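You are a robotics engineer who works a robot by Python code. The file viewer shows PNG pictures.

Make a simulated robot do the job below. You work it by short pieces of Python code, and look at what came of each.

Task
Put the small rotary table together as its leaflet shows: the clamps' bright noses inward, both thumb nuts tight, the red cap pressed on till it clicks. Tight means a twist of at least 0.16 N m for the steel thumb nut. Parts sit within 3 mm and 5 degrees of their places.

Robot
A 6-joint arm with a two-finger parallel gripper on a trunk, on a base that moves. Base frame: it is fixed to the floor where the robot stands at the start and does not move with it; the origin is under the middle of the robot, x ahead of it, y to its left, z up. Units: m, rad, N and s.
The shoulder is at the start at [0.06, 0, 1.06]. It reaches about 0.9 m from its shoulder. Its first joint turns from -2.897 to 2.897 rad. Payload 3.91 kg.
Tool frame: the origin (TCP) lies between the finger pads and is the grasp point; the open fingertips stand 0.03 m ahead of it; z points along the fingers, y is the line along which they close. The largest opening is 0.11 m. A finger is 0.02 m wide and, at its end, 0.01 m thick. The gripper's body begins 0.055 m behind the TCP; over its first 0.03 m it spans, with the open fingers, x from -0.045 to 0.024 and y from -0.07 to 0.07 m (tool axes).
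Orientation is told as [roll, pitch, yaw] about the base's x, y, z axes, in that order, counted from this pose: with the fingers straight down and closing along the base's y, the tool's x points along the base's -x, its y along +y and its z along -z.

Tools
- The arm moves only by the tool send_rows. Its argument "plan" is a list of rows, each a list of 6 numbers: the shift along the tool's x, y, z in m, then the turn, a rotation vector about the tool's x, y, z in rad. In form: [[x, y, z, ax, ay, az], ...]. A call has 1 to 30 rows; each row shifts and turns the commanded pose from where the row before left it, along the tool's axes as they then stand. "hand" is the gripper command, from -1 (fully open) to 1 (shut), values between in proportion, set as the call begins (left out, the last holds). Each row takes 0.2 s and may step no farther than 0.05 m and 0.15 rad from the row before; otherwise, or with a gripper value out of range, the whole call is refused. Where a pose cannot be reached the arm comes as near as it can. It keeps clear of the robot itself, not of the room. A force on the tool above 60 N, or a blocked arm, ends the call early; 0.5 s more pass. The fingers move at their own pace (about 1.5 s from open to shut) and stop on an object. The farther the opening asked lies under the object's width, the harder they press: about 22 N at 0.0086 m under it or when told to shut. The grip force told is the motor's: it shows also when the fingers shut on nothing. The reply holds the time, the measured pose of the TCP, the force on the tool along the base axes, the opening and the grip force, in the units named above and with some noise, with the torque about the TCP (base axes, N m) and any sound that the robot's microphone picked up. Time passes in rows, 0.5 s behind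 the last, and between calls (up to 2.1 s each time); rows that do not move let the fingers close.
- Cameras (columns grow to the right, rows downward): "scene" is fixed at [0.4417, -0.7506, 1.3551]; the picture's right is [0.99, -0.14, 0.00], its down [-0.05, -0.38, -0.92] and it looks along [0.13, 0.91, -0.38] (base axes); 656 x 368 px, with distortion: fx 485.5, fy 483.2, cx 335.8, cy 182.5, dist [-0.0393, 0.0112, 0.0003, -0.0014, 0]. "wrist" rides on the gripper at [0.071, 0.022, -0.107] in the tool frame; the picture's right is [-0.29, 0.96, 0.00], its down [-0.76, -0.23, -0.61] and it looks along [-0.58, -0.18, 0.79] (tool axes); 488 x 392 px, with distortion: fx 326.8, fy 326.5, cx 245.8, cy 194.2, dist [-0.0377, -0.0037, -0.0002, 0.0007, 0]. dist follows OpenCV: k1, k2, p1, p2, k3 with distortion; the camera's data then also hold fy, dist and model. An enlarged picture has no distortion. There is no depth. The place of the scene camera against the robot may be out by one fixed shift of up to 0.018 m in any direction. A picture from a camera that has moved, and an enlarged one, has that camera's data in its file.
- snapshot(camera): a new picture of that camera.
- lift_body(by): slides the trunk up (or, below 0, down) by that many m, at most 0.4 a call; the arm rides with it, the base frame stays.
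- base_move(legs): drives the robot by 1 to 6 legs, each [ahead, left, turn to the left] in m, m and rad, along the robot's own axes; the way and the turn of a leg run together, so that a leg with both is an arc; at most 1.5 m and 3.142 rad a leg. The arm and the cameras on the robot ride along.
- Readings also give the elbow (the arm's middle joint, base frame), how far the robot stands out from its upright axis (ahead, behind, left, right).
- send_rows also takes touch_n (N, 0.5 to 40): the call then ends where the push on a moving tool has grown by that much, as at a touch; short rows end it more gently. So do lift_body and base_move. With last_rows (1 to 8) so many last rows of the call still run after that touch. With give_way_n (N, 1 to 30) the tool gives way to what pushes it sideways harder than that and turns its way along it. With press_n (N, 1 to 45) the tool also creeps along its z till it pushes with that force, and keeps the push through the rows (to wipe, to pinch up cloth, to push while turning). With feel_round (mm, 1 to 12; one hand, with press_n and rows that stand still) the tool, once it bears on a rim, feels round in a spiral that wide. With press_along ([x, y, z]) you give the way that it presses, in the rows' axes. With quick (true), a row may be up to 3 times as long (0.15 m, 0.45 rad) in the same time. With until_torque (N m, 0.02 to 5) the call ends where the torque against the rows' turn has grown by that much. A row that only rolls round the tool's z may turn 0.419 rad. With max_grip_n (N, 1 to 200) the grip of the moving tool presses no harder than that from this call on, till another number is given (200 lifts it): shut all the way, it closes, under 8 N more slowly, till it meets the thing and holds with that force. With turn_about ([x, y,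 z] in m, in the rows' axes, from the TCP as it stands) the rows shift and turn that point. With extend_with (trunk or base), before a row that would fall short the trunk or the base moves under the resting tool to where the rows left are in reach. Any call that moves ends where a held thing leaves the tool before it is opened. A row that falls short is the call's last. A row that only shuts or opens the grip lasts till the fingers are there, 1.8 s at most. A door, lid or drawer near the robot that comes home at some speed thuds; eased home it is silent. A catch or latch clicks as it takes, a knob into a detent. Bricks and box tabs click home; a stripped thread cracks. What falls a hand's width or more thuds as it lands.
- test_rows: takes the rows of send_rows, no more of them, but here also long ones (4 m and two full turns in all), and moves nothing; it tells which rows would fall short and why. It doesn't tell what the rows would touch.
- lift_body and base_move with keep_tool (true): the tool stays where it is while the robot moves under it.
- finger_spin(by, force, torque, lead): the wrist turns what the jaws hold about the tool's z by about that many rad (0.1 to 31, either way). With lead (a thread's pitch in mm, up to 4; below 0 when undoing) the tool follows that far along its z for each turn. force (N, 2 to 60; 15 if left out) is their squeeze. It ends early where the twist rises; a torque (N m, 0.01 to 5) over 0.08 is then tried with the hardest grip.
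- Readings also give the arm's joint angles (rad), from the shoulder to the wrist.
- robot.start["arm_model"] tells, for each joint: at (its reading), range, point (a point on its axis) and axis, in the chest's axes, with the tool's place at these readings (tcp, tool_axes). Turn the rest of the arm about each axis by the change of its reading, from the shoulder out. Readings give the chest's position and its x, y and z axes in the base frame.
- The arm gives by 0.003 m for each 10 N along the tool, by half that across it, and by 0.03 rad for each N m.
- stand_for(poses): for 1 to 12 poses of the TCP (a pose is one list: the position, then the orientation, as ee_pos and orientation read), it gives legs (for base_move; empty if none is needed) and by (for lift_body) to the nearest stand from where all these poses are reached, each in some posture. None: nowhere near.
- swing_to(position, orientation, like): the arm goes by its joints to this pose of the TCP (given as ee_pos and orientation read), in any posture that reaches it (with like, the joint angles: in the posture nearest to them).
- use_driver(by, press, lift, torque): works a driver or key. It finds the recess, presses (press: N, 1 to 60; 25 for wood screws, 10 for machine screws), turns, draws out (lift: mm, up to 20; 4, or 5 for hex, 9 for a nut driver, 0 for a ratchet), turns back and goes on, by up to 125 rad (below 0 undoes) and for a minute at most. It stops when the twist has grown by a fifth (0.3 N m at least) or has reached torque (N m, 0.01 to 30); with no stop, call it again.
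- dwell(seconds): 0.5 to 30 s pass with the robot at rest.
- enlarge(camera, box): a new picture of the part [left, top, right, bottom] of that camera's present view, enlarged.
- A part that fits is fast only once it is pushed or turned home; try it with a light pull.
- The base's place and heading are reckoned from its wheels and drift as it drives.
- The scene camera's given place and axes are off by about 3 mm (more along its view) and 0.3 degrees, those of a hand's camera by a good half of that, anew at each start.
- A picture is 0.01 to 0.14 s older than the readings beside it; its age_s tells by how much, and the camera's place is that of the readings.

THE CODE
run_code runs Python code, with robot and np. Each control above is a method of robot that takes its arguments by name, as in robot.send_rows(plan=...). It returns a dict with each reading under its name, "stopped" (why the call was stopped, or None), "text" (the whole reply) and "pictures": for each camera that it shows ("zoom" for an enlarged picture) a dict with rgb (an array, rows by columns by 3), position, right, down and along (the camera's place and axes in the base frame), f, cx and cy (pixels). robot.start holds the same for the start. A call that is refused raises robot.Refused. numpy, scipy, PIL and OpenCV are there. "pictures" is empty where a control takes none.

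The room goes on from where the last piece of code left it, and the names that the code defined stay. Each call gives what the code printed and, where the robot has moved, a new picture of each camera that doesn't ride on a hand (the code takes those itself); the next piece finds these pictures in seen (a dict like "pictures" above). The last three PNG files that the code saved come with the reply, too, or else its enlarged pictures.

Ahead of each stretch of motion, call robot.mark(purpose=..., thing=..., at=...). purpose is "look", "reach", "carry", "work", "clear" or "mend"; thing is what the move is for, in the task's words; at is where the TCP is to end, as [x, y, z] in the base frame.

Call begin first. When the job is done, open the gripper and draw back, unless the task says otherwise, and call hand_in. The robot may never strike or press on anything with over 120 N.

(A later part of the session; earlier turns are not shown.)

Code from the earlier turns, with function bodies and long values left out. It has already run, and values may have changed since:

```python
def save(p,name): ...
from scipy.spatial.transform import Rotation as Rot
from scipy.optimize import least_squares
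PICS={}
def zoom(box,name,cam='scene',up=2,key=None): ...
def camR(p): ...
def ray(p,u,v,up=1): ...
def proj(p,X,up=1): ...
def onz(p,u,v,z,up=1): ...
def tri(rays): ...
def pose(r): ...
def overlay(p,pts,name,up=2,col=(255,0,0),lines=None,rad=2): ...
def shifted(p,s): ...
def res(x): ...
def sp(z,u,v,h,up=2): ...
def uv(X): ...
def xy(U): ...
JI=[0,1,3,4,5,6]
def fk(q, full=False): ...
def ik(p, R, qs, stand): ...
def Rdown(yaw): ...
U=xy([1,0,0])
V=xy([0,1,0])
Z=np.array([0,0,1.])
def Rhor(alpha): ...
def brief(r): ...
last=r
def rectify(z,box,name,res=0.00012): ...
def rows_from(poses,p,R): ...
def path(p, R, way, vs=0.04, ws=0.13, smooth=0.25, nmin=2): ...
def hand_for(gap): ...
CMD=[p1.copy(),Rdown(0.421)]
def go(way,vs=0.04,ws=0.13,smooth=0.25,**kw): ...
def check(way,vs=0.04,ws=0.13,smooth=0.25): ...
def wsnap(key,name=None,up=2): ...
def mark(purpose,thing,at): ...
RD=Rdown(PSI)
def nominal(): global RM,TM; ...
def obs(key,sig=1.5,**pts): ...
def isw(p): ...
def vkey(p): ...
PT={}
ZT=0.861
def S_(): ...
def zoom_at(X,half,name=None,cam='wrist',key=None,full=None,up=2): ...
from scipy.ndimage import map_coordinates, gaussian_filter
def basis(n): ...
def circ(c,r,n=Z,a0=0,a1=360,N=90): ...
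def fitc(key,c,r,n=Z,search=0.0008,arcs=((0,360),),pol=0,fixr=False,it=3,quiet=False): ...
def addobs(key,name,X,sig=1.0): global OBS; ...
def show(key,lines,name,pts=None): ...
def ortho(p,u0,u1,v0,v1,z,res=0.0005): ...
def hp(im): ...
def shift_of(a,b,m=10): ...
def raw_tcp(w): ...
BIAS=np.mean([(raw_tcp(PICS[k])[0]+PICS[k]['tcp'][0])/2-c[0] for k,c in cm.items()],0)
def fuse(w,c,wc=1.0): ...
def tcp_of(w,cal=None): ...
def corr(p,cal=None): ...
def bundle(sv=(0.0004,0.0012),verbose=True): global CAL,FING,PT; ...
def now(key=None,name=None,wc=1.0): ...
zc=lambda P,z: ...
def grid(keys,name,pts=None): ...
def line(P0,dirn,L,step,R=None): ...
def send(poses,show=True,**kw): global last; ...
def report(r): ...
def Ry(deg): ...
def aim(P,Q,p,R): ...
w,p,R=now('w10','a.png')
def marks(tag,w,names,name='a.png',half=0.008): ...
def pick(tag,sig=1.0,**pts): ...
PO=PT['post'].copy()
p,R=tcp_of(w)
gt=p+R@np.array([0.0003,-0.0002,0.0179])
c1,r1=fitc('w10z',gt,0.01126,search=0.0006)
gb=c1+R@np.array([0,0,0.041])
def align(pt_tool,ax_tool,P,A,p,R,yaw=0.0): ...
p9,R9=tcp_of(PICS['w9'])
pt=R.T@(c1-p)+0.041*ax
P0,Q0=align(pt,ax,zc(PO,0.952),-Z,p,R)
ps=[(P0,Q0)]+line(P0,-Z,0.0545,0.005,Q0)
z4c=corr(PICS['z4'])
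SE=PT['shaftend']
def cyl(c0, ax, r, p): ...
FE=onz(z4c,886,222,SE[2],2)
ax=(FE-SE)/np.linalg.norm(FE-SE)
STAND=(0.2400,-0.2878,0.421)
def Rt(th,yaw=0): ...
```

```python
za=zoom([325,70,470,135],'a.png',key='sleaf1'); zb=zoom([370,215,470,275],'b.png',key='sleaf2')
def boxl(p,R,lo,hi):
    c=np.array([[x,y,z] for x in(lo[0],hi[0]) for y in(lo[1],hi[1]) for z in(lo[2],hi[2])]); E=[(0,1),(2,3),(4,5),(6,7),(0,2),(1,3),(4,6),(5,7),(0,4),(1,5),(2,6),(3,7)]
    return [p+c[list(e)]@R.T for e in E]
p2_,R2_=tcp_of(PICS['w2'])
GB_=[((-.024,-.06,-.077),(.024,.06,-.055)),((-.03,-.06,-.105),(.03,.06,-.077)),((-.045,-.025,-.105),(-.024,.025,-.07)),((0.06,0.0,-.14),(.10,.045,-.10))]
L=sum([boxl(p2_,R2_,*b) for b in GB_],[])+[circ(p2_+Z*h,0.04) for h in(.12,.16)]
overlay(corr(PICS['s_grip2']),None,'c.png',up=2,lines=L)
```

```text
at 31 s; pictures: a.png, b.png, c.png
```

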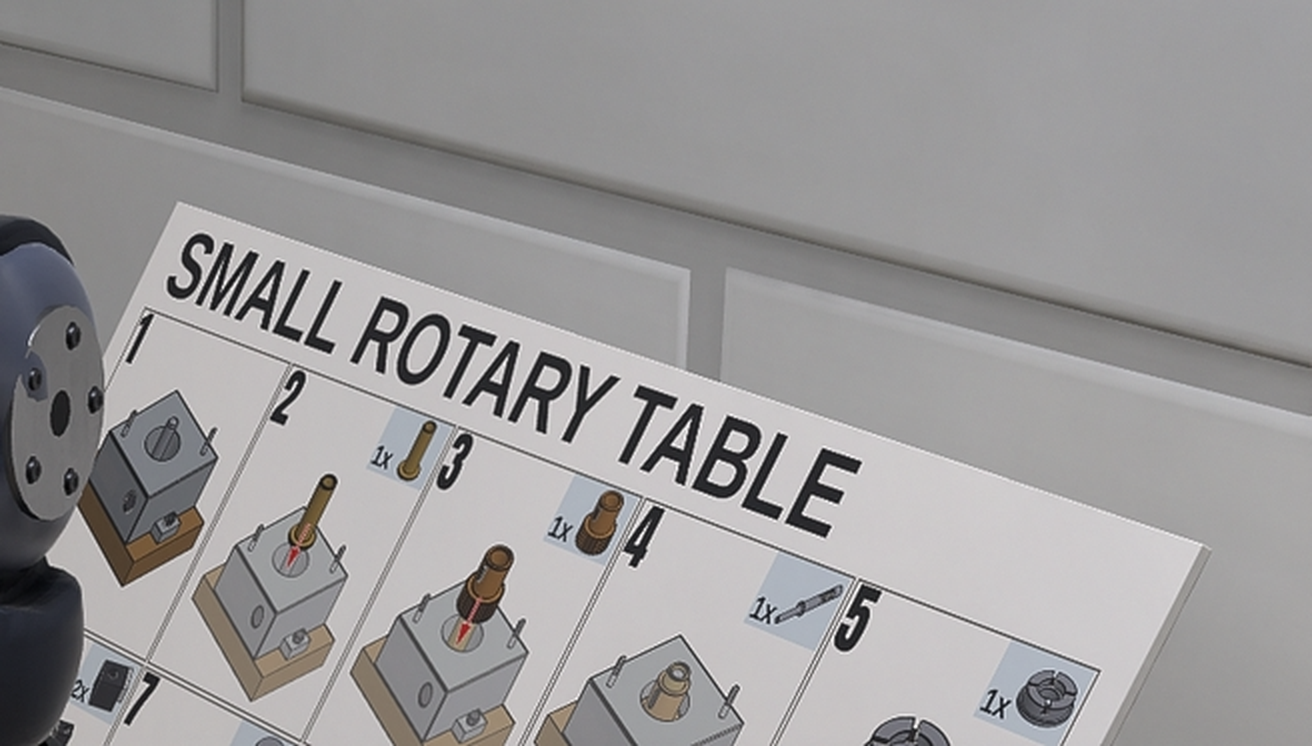

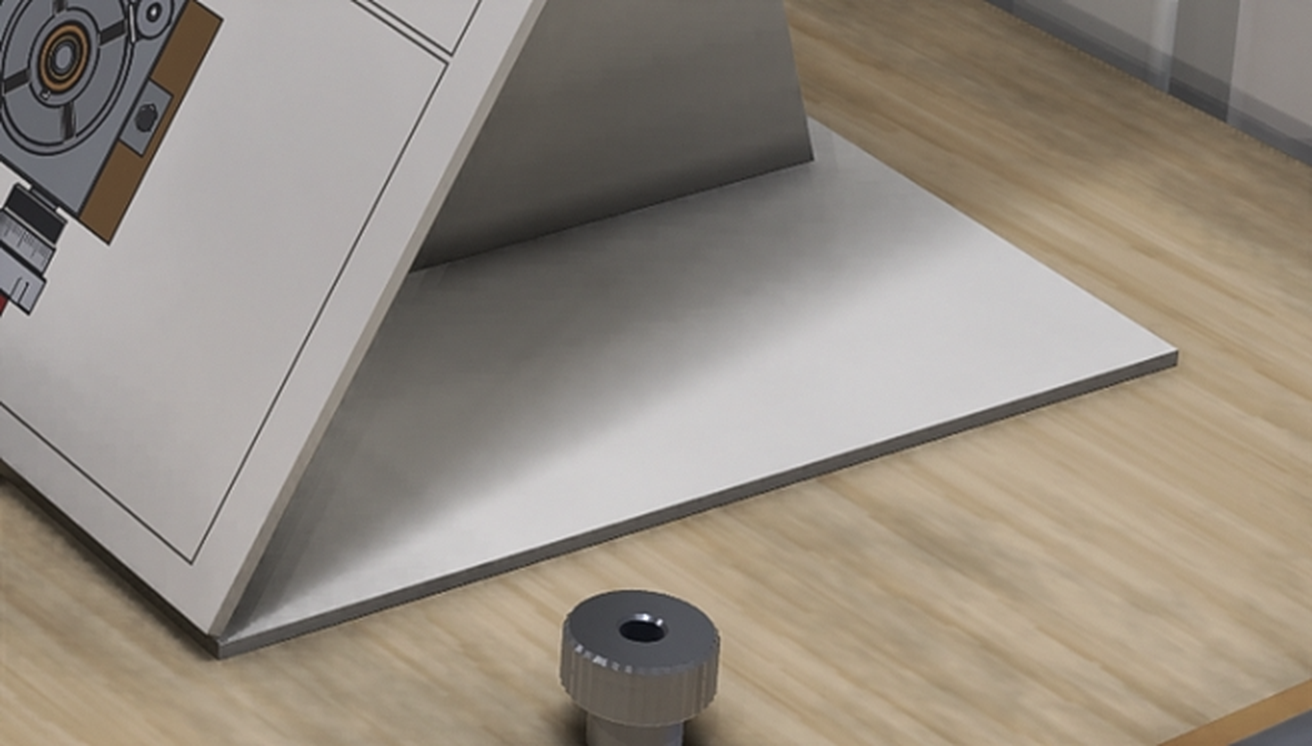

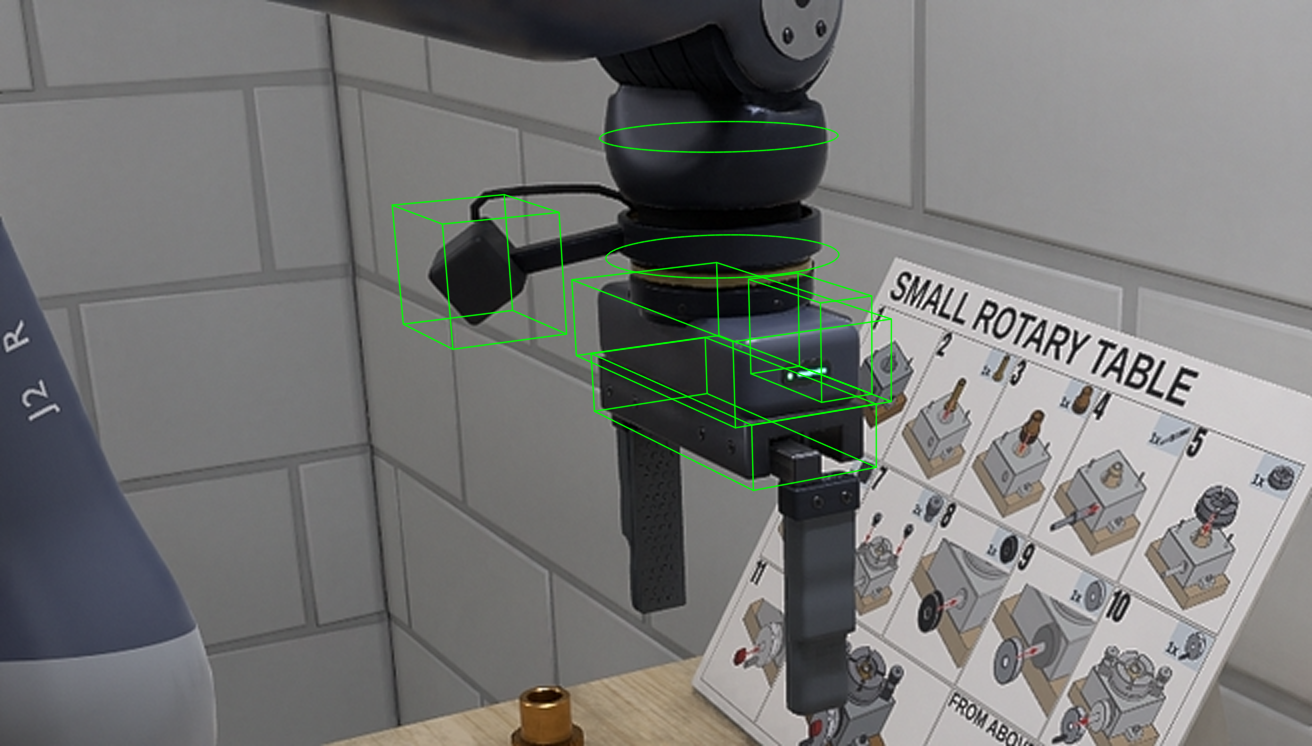

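```python
a=corr(PICS['sleaf1']); b=corr(PICS['sleaf2'])
LF=onz(b,219,659,ZT,2); LB=onz(b,1179,364,ZT,2); print(uv(LF),uv(LB),'back edge',uv(onz(b,960,0,ZT,2)),uv(onz(b,1311,165,ZT,2)))
LL=onz(corr(PICS['s10']),346,58,ZT,2); print('left foot',uv(LL))
e=(LL-LF)/np.linalg.norm(LL-LF); o,d=ray(a,1205,545,2); LT=o+((LF-o)@e)/(d@e)*d; print('top',uv(LT))
e2=(LT-LF)/np.linalg.norm(LT-LF); LW=np.linalg.norm(LL-LF); LH=np.linalg.norm(LT-LF)
def dleaf(X):
    Y=X-LF; s=np.clip(Y@e,0,LW); t=np.clip(Y@e2,0,LH); return np.linalg.norm(Y-np.outer(s,e)-np.outer(t,e2),axis=1)
LEAF=(LF.copy(),e.copy(),e2.copy(),LW,LH)
def dleaf(X):
    F,e,e2,LW,LH=LEAF; Y=X-F; s=np.clip(Y@e,0,LW); t=np.clip(Y@e2,0,LH); return np.linalg.norm(Y-np.outer(s,e)-np.outer(t,e2),axis=1)-0.003
def boxpts(lo,hi,st=0.008):
    g=np.meshgrid(*[np.linspace(a,b,max(2,int((b-a)/st)+2)) for a,b in zip(lo,hi)]); return np.stack([x.ravel() for x in g],1)
def handpts(gap):
    B=[((-.024,-.054,-.105),(.024,.054,-.055)),((-.045,-.025,-.105),(-.024,.025,-.065)),((0.06,0.005,-.14),(.098,.045,-.098))]
    for s in(1,-1):
        B+=[((-.011,min(s*gap/2,s*(gap/2+.011)),.008),(.011,max(s*gap/2,s*(gap/2+.011)),.029)),((-.012,min(s*gap/2,s*(gap/2+.015)),-.055),(.012,max(s*gap/2,s*(gap/2+.015)),.008))]
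    P=[boxpts(*b) for b in B]; t=np.linspace(0,2*np.pi,24)
    P+=[np.stack([.04*np.cos(t),.04*np.sin(t),np.full(24,z)],1) for z in np.arange(-.19,-.10,.012)]
    return np.vstack(P)
WALL=0.865
def clear(ps,gap=0.05,chest=None,verbose=False,q=None):
    H=handpts(gap); q=np.array(last['joint angles']) if q is None else q; st=(*STAND,chest or last['chest position'][2]); out=[]
    Rz=Rot.from_euler('z',st[2]).as_matrix()
    for P,Q in ps:
        X=P+H@Q.T; q,err=ik(P,Q,q,st); pts=fk(q,True)[2]; W=np.array(pts)@Rz.T+[st[0],st[1],st[3]]
        fa=W[3]+np.outer(np.linspace(0,1,12),W[4]-W[3])
        out.append([dleaf(X).min(),dleaf(fa).min()-0.05,WALL-max((X@U).max(),W[4]@U+0.045),X[:,2].min()-ZT,err])
        if verbose: print(uv(P),np.round(q[JI],2),np.round(out[-1],3))
    o=np.array(out); print(len(ps),'rows; clear: leaflet-hand %.3f leaflet-forearm %.3f wall %.3f table %.3f ikerr %.4f'%(*o[:,:4].min(0),o[:,4].max()),'q end',np.round(q[JI],2))
    return q
SG=xy([0.6855,-0.3863,0.8866])
way=[(CMD[0]+[0,0,0.04],CMD[1]),(xy([0.57,-0.30,1.02]),Ry(15)),(zc(SG,0.985),RD),(zc(SG,0.965),RD)]
ps=path(*CMD,way,vs=0.035); clear(ps,0.045);
```

```text
[ 0.594  -0.2524  0.861 ] [ 0.7836 -0.2688  0.861 ] back edge [ 0.8521 -0.1492  0.861 ] [ 0.8561 -0.2315  0.861 ]
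left foot [0.63   0.1716 0.861 ]
top [ 0.7416 -0.2649  1.1261]
13 rows; clear: leaflet-hand 0.048 leaflet-forearm 0.088 wall 0.134 table 0.075 ikerr 0.0000 q end [ 0.04  0.78  1.23 -0.    1.13 -0.05]
at 31 s; pictures: none, as the robot has not moved
```

```python
mark('clear','bronze gear',CMD[0]+[0,0,0.04])
mark('reach','worm shaft',zc(SG,0.907))
r=send([tuple(CMD)]+ps,hand=hand_for(0.042))
w,p,R=now('w12','a.png'); zoom_at(SG+0.01*U,0.05,'b.png',key='w12z',full=w); zoom_at(PO,0.045,'c.png',cam='scene',key='s12');
```

```text
t: 35.4; orientation: [-0.003, 0.002, 0.431]; wrist_force: [-0.1, 0.3, 0.4]; torque: [0.0, -0.02, 0.0]; finger_gap: 0.0424; grasp_force: 0.0; joint angles: [0.038, 0.778, 0.0, 1.23, -0.002, 1.133, -0.045] | uv [ 0.6849 -0.3853  0.9648] | chest z 1.0605
tcp uv [ 0.6847 -0.3861  0.9648] vs cmd mm [-0.8238  0.1915 -0.2132] rot mrad [-2.5874 -0.1692  2.8481]
at 35 s; pictures: scene, a.png, b.png, c.png
```

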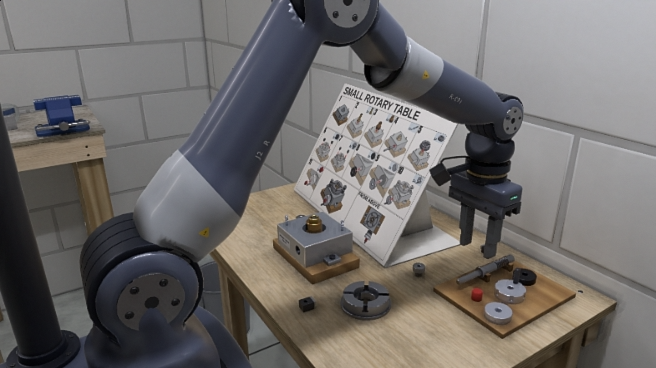

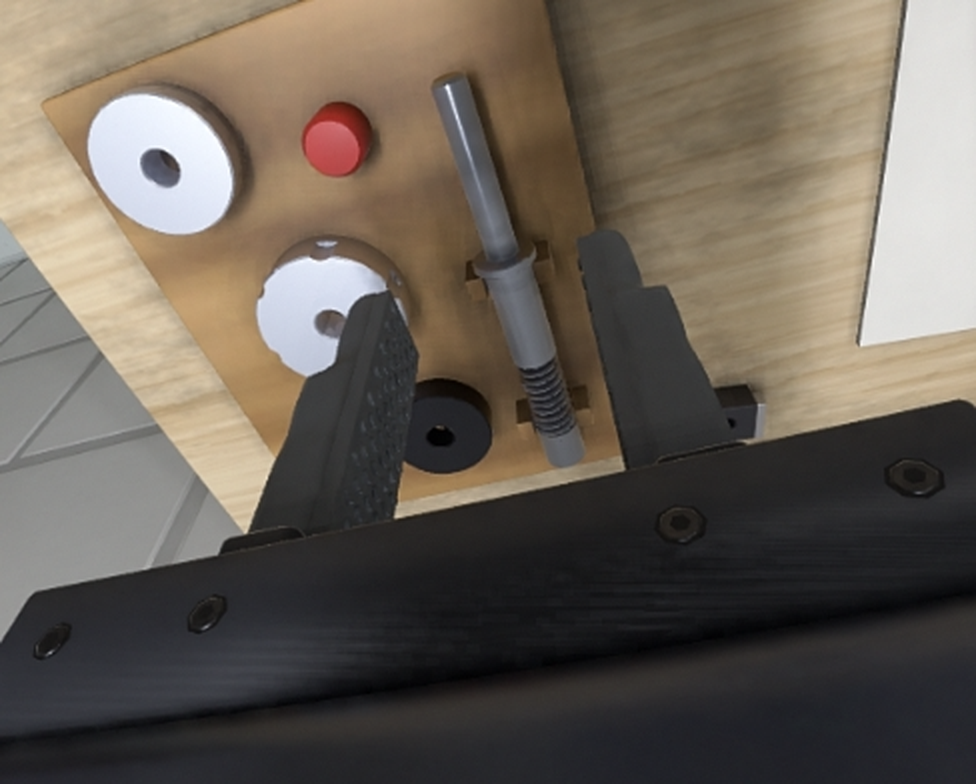

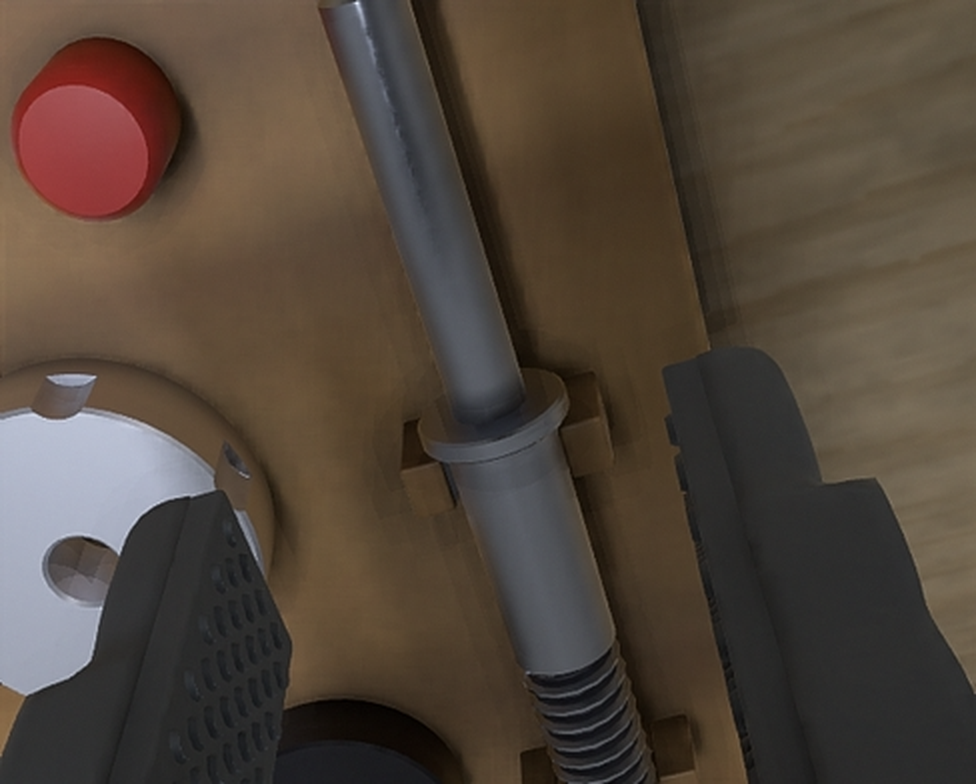

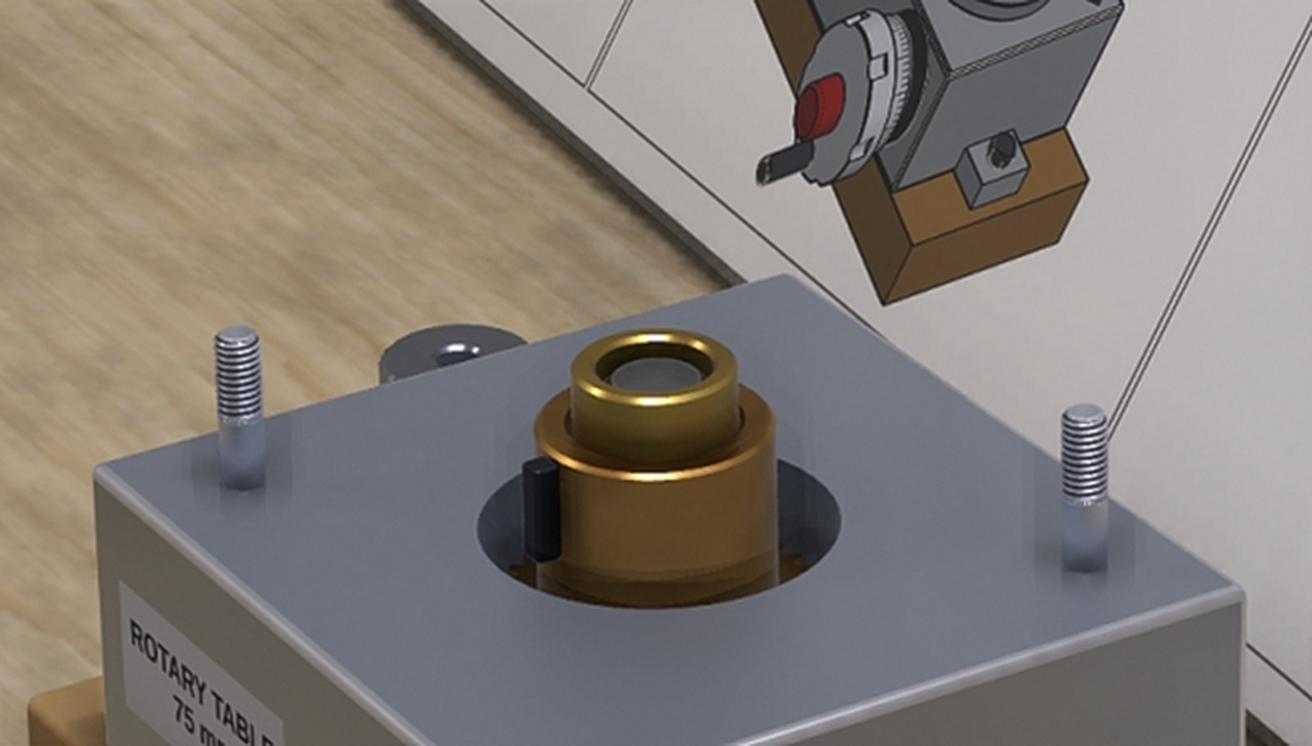

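```python
zoom_at(PT['dial'],0.03,None,key='w12d',full=w); zoom_at(PT['cap'],0.02,None,key='w12c',full=w); zoom_at(PT['wheel'],0.035,None,key='w12w',full=w); zoom_at(PT['ring'],0.03,None,key='w12r',full=w); zoom_at(PT['clampB'],0.03,None,key='w12cb',full=w)
zoom_at(SE+0.02*U,0.03,None,key='w12e',full=w); zoom_at(SE+0.11*U,0.04,None,key='w12f',full=w)
c,_=fitc('w12d',PT['dial'],0.02,search=0.0015); addobs('w12d','dial',c,2)
c,_=fitc('w12c',PT['cap'],0.007,search=0.0015); addobs('w12c','cap',c,2)
c,_=fitc('z5',PT['dial'],0.02,search=0.0015,pol=-1)
c,_=fitc('z5',PT['cap'],0.007,search=0.0012)
marks('w12',w,['dial','cap','wheel','ring','clampB'],half=0.01)
def fitcyl(keys,segs,A,ax,search=0.0012,fix=(),quiet=False):
    # segs: (s0,s1,r) along the axis from A; fits offsets and tilts of the axis and the radii to the outlines
    a,b,ax=basis(ax); obsl=[]; A=np.array(A,float)
    for k in keys:
        p=corr(PICS[k]); im=gaussian_filter(p['rgb'].astype(float)**0.7,(0.7,0.7,0)); H,W=im.shape[:2]
        for si,(s0,s1,r) in enumerate(segs):
            for s in np.arange(s0,s1,0.001):
                c=A+s*ax; d=np.cross(ax,c-p['position']); d/=np.linalg.norm(d)
                for sg in(1,-1):
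                    ds=np.linspace(-search,search,61); q=proj(p,c+sg*np.outer(r+ds,d))
                    if q[:,0].min()<1 or q[:,0].max()>W-2 or q[:,1].min()<1 or q[:,1].max()>H-2: continue
                    v=np.stack([map_coordinates(im[...,ch],[q[:,1],q[:,0]],order=1) for ch in range(3)],-1); g=np.linalg.norm(gaussian_filter(np.gradient(v,axis=0),(1.5,0)),axis=1); j=g[2:-2].argmax()+2
                    if 2<j<58: obsl.append((s,si,sg*(d@a),sg*(d@b),ds[j]))
    O=np.array(obsl); sm=O[:,0].mean()
    def f(x): return np.r_[(x[0]+x[2]*(O[:,0]-sm))*O[:,2]+(x[1]+x[3]*(O[:,0]-sm))*O[:,3]+x[4:][O[:,1].astype(int)]-O[:,4],x[:2]*0.05,x[2:4]*0.003,x[4:]*0.1]
    s=least_squares(f,np.zeros(4+len(segs)),loss='cauchy',f_scale=0.0001); x=s.x
    A2=A+(x[0]-x[2]*sm)*a+(x[1]-x[3]*sm)*b; ax2=ax+x[2]*a+x[3]*b; ax2/=np.linalg.norm(ax2)
    if not quiet: print('A',uv(A2)*1000,'ax',uv(ax2),'r',[round((g[2]+d)*1000,2) for g,d in zip(segs,x[4:])],'inl %.2f of %d'%((np.abs(s.fun[:len(O)])<0.00015).mean(),len(O)))
    return A2,ax2
```

```text
w12d c [ 643.5064 -474.8005  883.7796] r 20.42 inl 1.00
w12c c [ 652.499  -423.5678  886.4507] r 7.51 inl 0.87
z5 c [ 643.7159 -474.05    883.7796] r 20.45 inl 0.51
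z5 c [ 653.0415 -422.422   886.4507] r 7.53 inl 0.89
at 35 s; pictures: a.png
```

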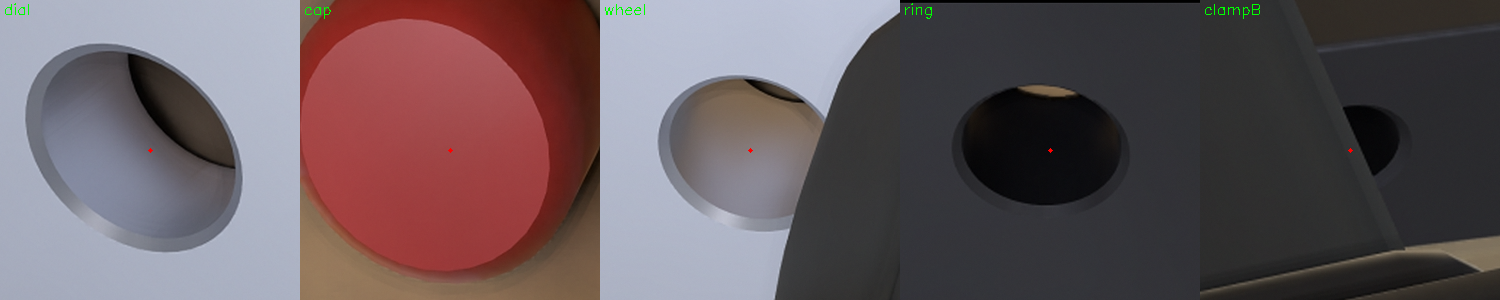

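```python
pick('w12',dial=(134,147.5),wheel=(750,153),ring=(1041,150))
c,_=fitc('z5',PT['cap'],0.0075,search=0.0008); addobs('z5','cap',c,1.5)
c,_=fitc('z6',PT['cap'],0.0075,search=0.0008); addobs('z6','cap',c,2)
c,_=fitc('w2tray',PT['cap'],0.0075,search=0.0008); addobs('w2tray','cap',c,1.5)
bundle(verbose=False)
for n in('dial','cap','wheel','ring','crank','shaftend','clampB'): print(n,uv(PT[n]))
SEGS=[(0.003,0.048,0.005),(0.058,0.088,0.0076),(0.125,0.138,0.0076)]
SA,SAX=fitcyl(['w12z','w12e','w12f','z4','z6'],SEGS,PT['shaftend'],U)
def shaftlines(A,ax,p): return cyl((A+0.001*ax,A+0.0525*ax),ax,0.005,p)+cyl((A+0.0525*ax,A+0.0555*ax),ax,0.01,p)+cyl((A+0.0555*ax,A+0.14*ax),ax,0.0076,p)
show('w12z',shaftlines(SA,SAX,corr(PICS['w12z'])),'a.png'); show('w12f',shaftlines(SA,SAX,corr(PICS['w12f'])),'b.png')
```

```text
z5 c [ 653.0436 -422.4241  886.4507] r 7.52 inl 0.89
z6 c [ 652.9309 -422.4996  886.4507] r 7.51 inl 0.94
w2tray c [ 653.3756 -423.0345  886.4507] r 7.53 inl 0.88
cost 30.4 n 126 scene [-0.0011  0.0087 -0.0016 -0.0067 -0.0071 -0.0066] wrist [ 0.0022 -0.0002  0.0007 -0.0037 -0.0019  0.0002] fing [0.0098 0.0008 0.0283]
big [('w2h', 'boltR', [1.7, 3.8]), ('w3p', 'post', [0.7, 3.2])]
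dial [ 0.6434 -0.4743  0.884 ]
cap [ 0.6524 -0.4231  0.887 ]
wheel [ 0.705  -0.4476  0.8869]
ring [ 0.7657 -0.4311  0.8827]
crank [ 0.7225 -0.4438  0.9158]
shaftend [ 0.6446 -0.3864  0.8867]
clampB [ 0.798  -0.3234  0.8752]
A [ 644.6175 -386.5523  886.3126] ax [ 1.      0.0018 -0.0006] r [np.float64(4.95), np.float64(7.5), np.float64(7.51)] inl 0.73 of 619
at 35 s; pictures: a.png, b.png
```

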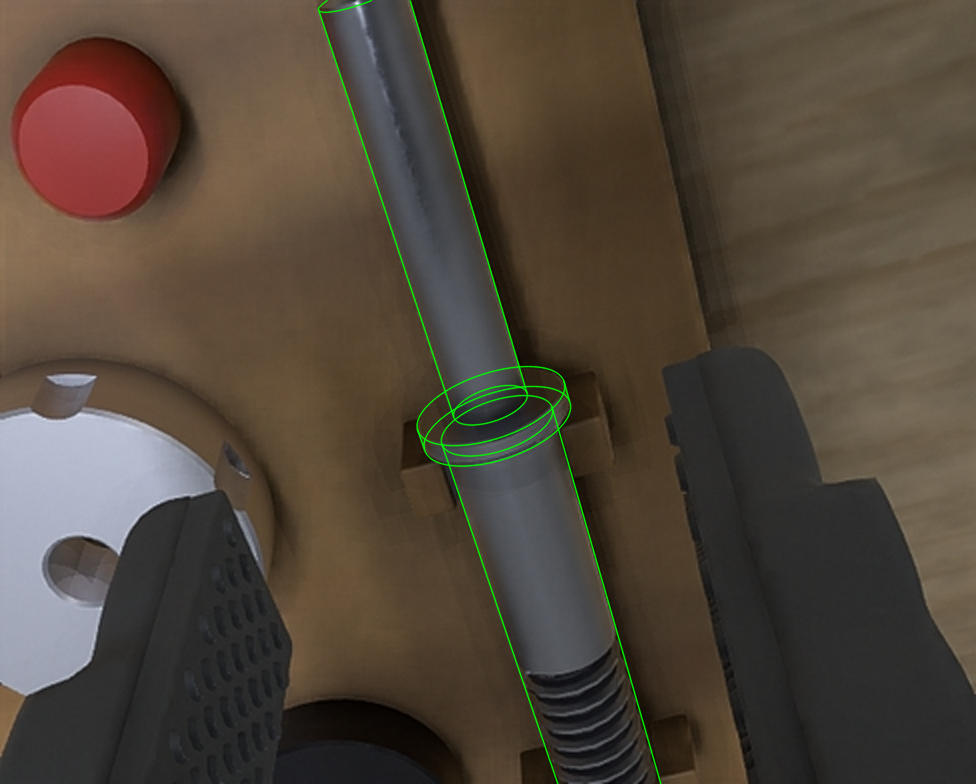

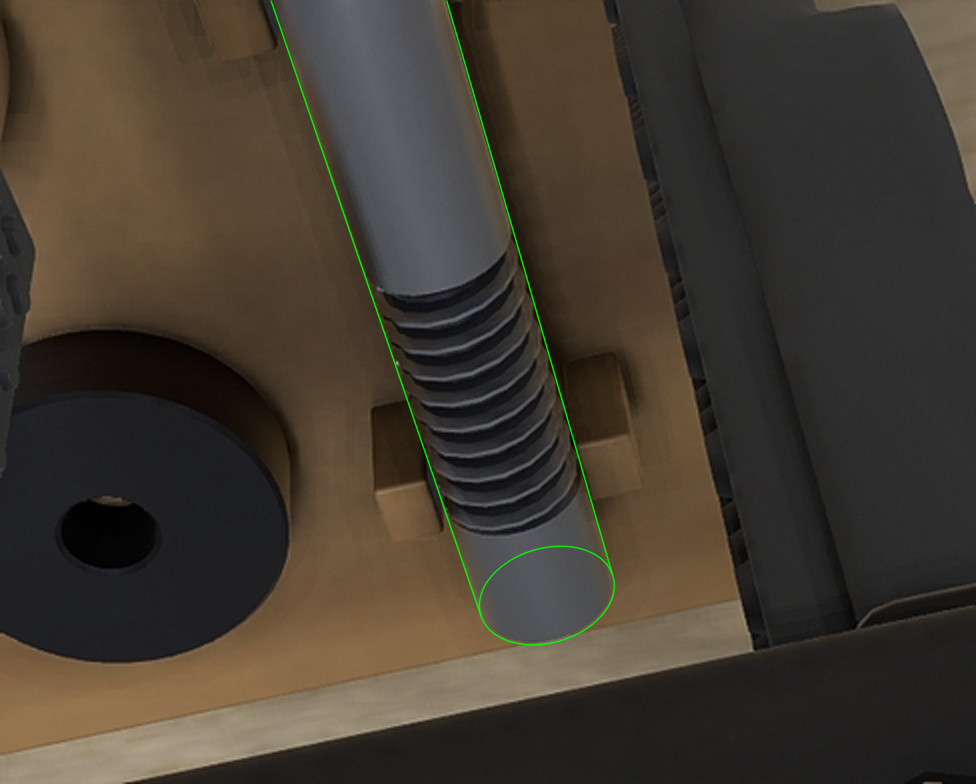

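```python
p,R=tcp_of(w); SG=SA+0.0405*SAX; TIP=FING[2]
r=go([(aim(SG+[0,0,TIP-0.010],CMD[1],p,R)[0],CMD[1])],vs=0.015,hand=hand_for(0.026))
r=send([tuple(CMD)],hand=1.0)
w,p,R=now('w13'); zoom_at(SG,0.05,'b.png',key='w13z',full=w); zoom_at(SG+0.03*U,0.05,'c.png',cam='scene',key='s13')
A_,ax_=fitcyl(['w13z','s13'],[(0.003,0.022,0.005),(0.06,0.088,0.0075),(0.125,0.138,0.0075)],SA,SAX); print(R.T@(A_-p),R.T@ax_)
```

```text
t: 36.9; orientation: [-0.005, 0.004, 0.431]; wrist_force: [0.2, -0.7, -0.4]; torque: [-0.04, 0.02, 0.02]; finger_gap: 0.0264; grasp_force: 0.0; joint angles: [0.038, 0.873, 0.0, 1.267, -0.003, 1.004, -0.045] | uv [ 0.6854 -0.3847  0.9045] | chest z 1.0605
t: 37.7; orientation: [-0.005, 0.004, 0.431]; wrist_force: [-0.4, -1.0, -0.2]; mean force: [-0.07, 0.06, -0.2]; torque: [-0.05, 0.03, -0.01]; finger_gap: 0.0094; grasp_force: 21.7; joint angles: [0.038, 0.873, 0.0, 1.269, -0.003, 1.004, -0.045] | uv [ 0.6849 -0.3847  0.9048] | chest z 1.0605
tcp uv [ 0.6849 -0.3863  0.9045] vs cmd mm [-0.9454  0.6039 -0.3114] rot mrad [-5.5036  1.407   2.2819]
A [ 644.6172 -386.352   886.4216] ax [ 1.     -0.0011  0.0017] r [np.float64(5.02), np.float64(7.58), np.float64(7.29)] inl 0.58 of 199
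[0.0402 0.0001 0.0183] [-1.     -0.0034 -0.0053]
at 38 s; pictures: scene, b.png, c.png
```

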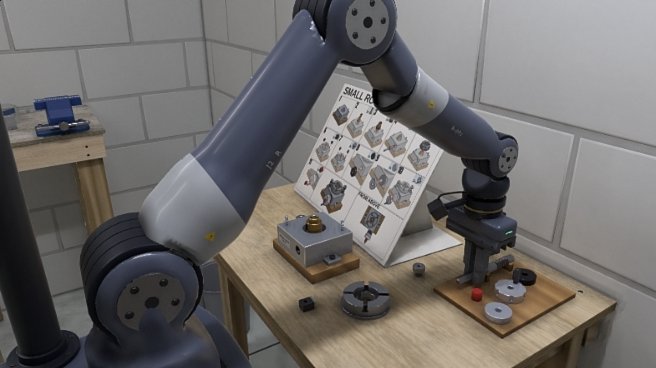

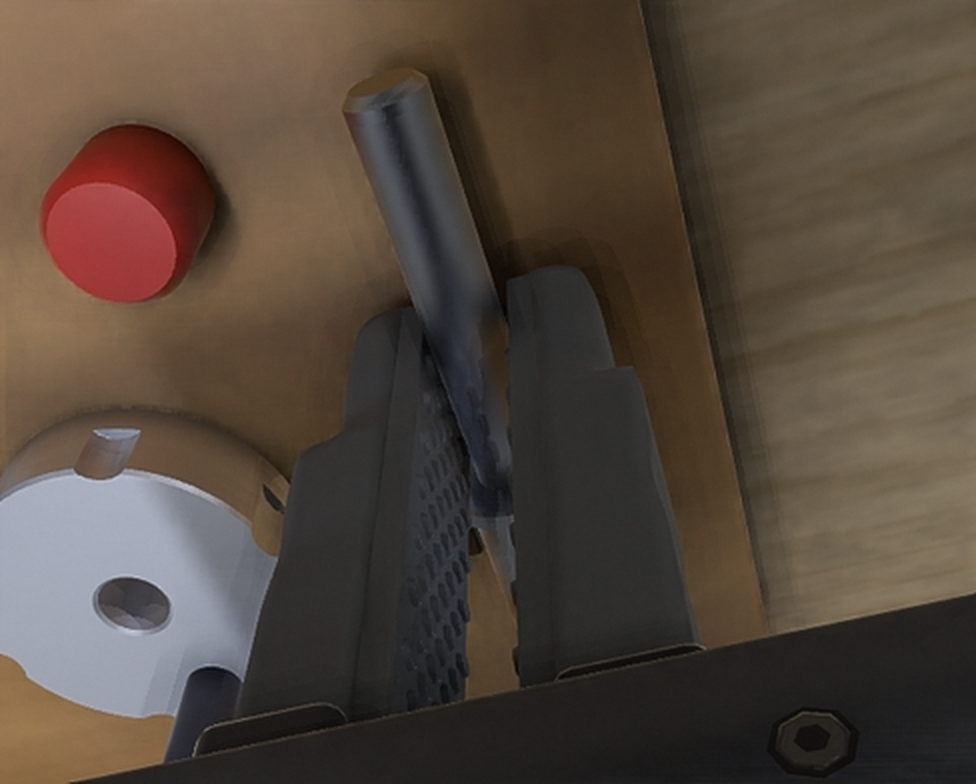

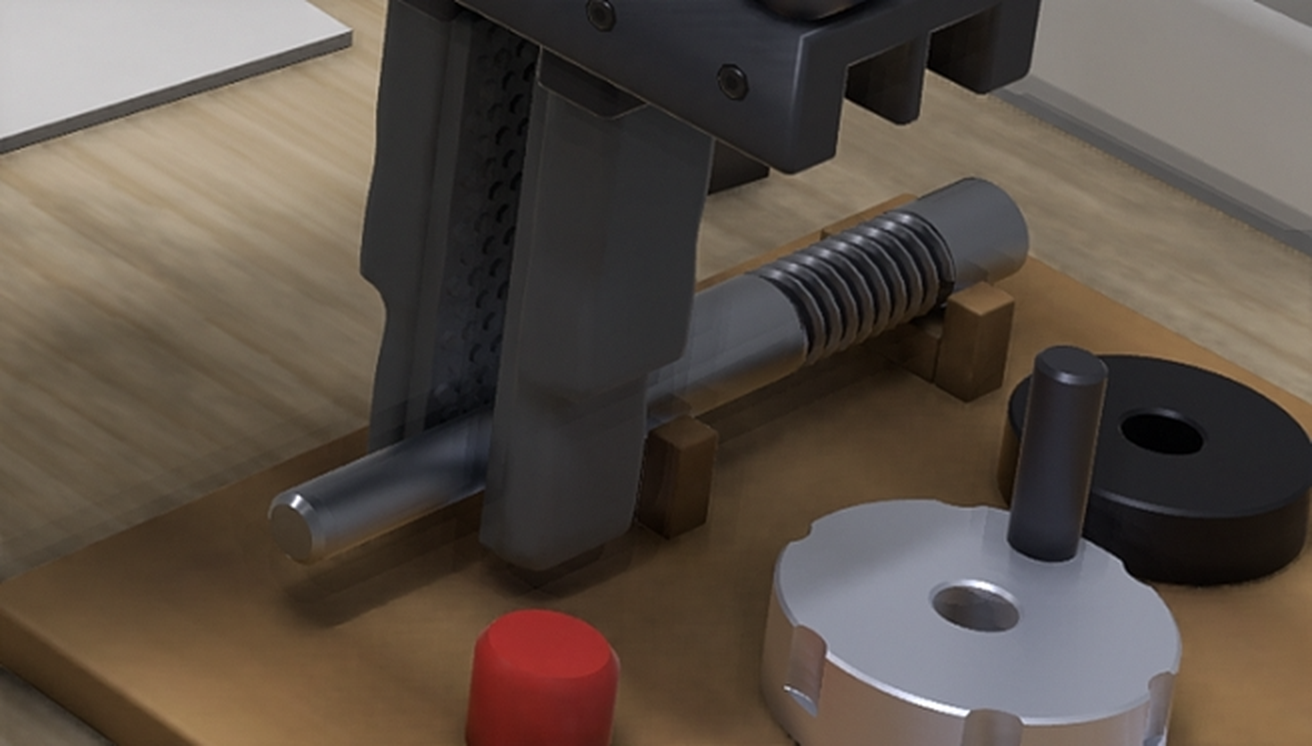

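```python
HO=PT['hole'].copy(); HO[2]=0.9092; print(uv(HO))
tg=HO-U*(0.008+0.1003)+Z*0.0181-BIAS
mark('carry','worm shaft',HO-U*0.0145+Z*0.018)
way=[(CMD[0]+[0,0,0.05],RD),(xy([0.42,-0.31,0.96]),RD),(xy([0.335,-0.235,0.945]),RD),(tg-U*0.008+Z*0.002,RD),(tg,RD)]
ps=path(*CMD,way,vs=0.028,smooth=0.2); print(np.array([uv(q[0]) for q in ps])); clear(ps,0.01)
print(robot.test_rows(plan=rows_from(ps,*CMD))['text'])
```

```text
[ 0.4521 -0.1769  0.9092]
[[ 0.6858 -0.3869  0.9139]
 [ 0.685  -0.3867  0.9382]
 [ 0.6729 -0.3832  0.9534]
 [ 0.6481 -0.376   0.9556]
 [ 0.6216 -0.3683  0.9561]
 [ 0.5952 -0.3607  0.9566]
 [ 0.5687 -0.353   0.9571]
 [ 0.5422 -0.3453  0.9576]
 [ 0.5157 -0.3377  0.9581]
 [ 0.4892 -0.33    0.9587]
 [ 0.4628 -0.3224  0.9592]
 [ 0.4364 -0.3145  0.9596]
 [ 0.4125 -0.3023  0.9583]
 [ 0.3916 -0.2849  0.955 ]
 [ 0.3711 -0.2669  0.9514]
 [ 0.3507 -0.2487  0.9477]
 [ 0.3378 -0.2276  0.9429]
 [ 0.3359 -0.202   0.9363]
 [ 0.3385 -0.1798  0.9299]
 [ 0.3445 -0.177   0.9277]]
20 rows; clear: leaflet-hand 0.059 leaflet-forearm 0.078 wall 0.134 table 0.024 ikerr 0.0000 q end [-0.79  0.3   2.18 -0.    0.66  0.78]
every row is in reach
at 38 s; pictures: scene
```

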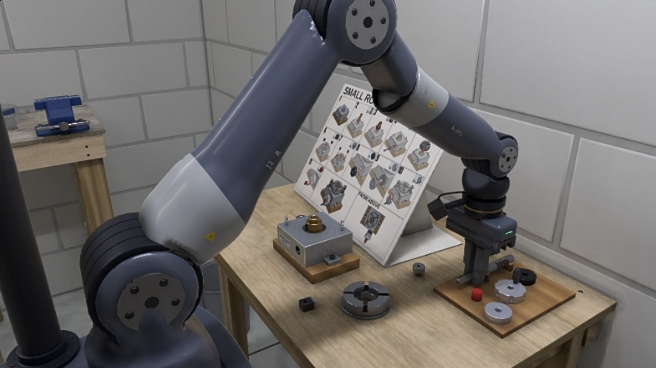

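```python
r=send(ps)
w,p,R=now('w14','a.png'); zoom_at(p-Z*0.018,0.05,'b.png',key='w14z',full=w); zoom_at(HO-U*0.045,0.05,'c.png',cam='scene',key='s14'); zoom_at(HO-U*0.01,0.025,None,cam='scene',key='s14b');
```

```text
t: 42.9; orientation: [-0.004, 0.005, 0.431]; wrist_force: [-0.1, -0.1, -1.3]; torque: [-0.04, 0.05, -0.03]; finger_gap: 0.0094; grasp_force: 21.7; joint angles: [-0.794, 0.302, 0.0, 2.178, 0.002, 0.667, 0.784] | uv [ 0.3432 -0.1762  0.9281] | chest z 1.0599
tcp uv [ 0.3433 -0.177   0.9277] vs cmd mm [-1.2707 -0.0414 -0.0013] rot mrad [-4.5628  2.7851  2.5443]
at 43 s; pictures: scene, a.png, b.png, c.png
```

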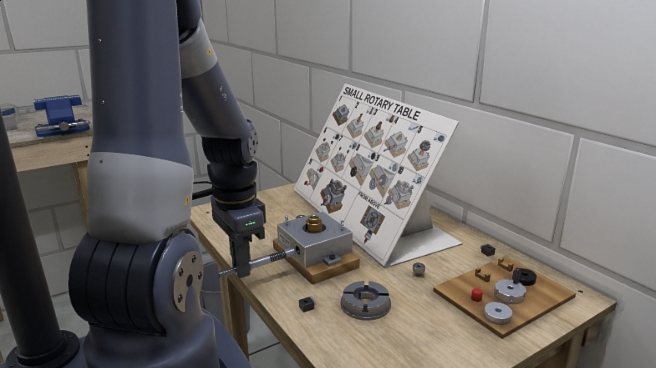

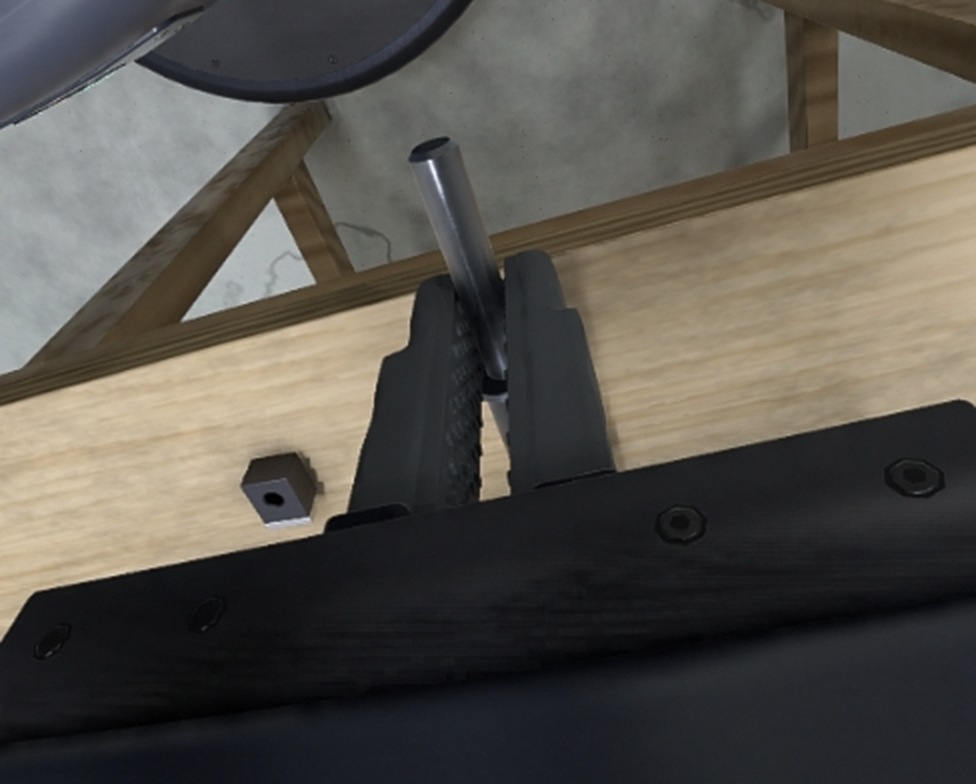

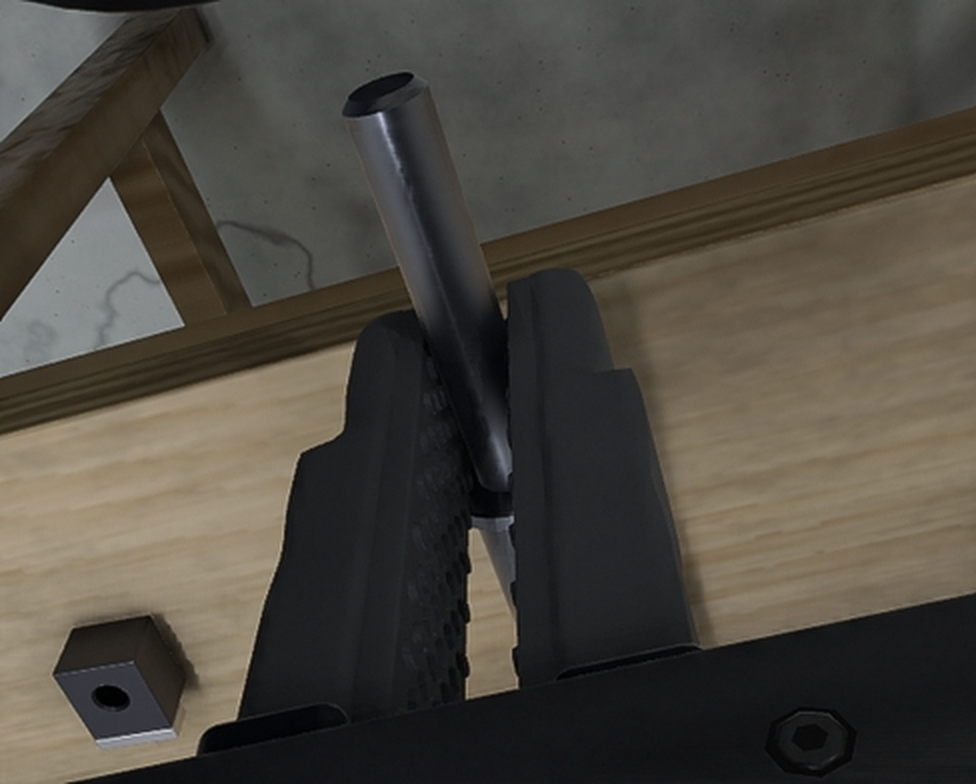

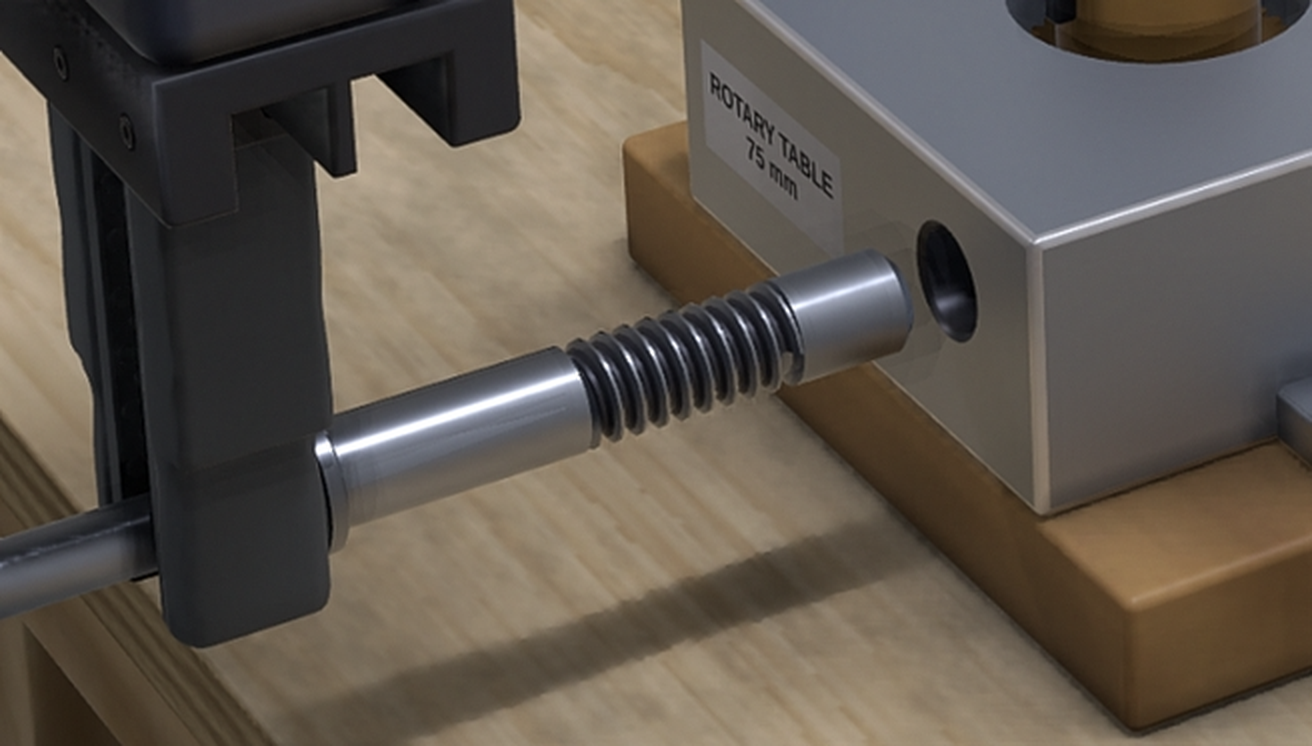

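```python
obs('z3',1.5,clampA=(187,403)); obs('w14z',1.5,clampA=(109,697))
CA=tri([ray(corr(PICS['z3']),187,403,2),ray(corr(PICS['w14z']),109,697,2)])[0]; print(uv(CA))
for k in('w2c','w3c'):
    c,_=fitc(k,CA,0.0035,search=0.0012,pol=1)
grid(['w2c','w3c'],'a.png',[CA])
c,_=fitc('s14b',HO,0.0088,n=U,search=0.0008); addobs('s14b','hole',c,1.5)
c,_=fitc('w3hole',HO,0.0088,n=U,search=0.0008); addobs('w3hole','hole',c,1.5)
c,_=fitc('w2h1',HO,0.0088,n=U,search=0.0008); addobs('w2h1','hole',c,1.5)
A0=p+R@np.array([0.0402,0.0001,0.0183]); a0=R@np.array([-1,0,-0.0053])
A_,ax_=fitcyl(['w14z','s14'],[(0.003,0.022,0.005),(0.06,0.088,0.0075),(0.125,0.138,0.0075)],A0,a0); print(uv(A0),uv(a0),R.T@(A_-p),R.T@ax_,uv(A_+0.1405*ax_))
show('s14',shaftlines(A_,ax_,corr(PICS['s14']))+[circ(HO,0.0088,U),circ(HO-U*0.0095,0.0075,U)],'b.png')
```

```text
[ 0.4097 -0.2779  0.8756]
w2c c [ 410.2148 -277.4017  875.5857] r 3.90 inl 1.00
w3c c [ 409.8581 -277.0784  875.5857] r 3.89 inl 0.96
s14b c [ 452.0632 -176.445   908.7942] r 8.78 inl 0.88
w3hole c [ 452.0632 -177.13    908.7411] r 8.84 inl 0.97
w2h1 c [ 452.0632 -177.0214  909.196 ] r 8.80 inl 0.97
A [ 302.9783 -177.2231  909.7712] ax [ 1.      0.0034 -0.0046] r [np.float64(5.01), np.float64(7.45), np.float64(7.42)] inl 0.73 of 193
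[ 0.303  -0.1771  0.9096] [1.     0.0026 0.0009] [ 0.0402 -0.      0.0181] [-1.      0.0009  0.0002] [ 0.4435 -0.1767  0.9091]
at 43 s; pictures: a.png, b.png
```

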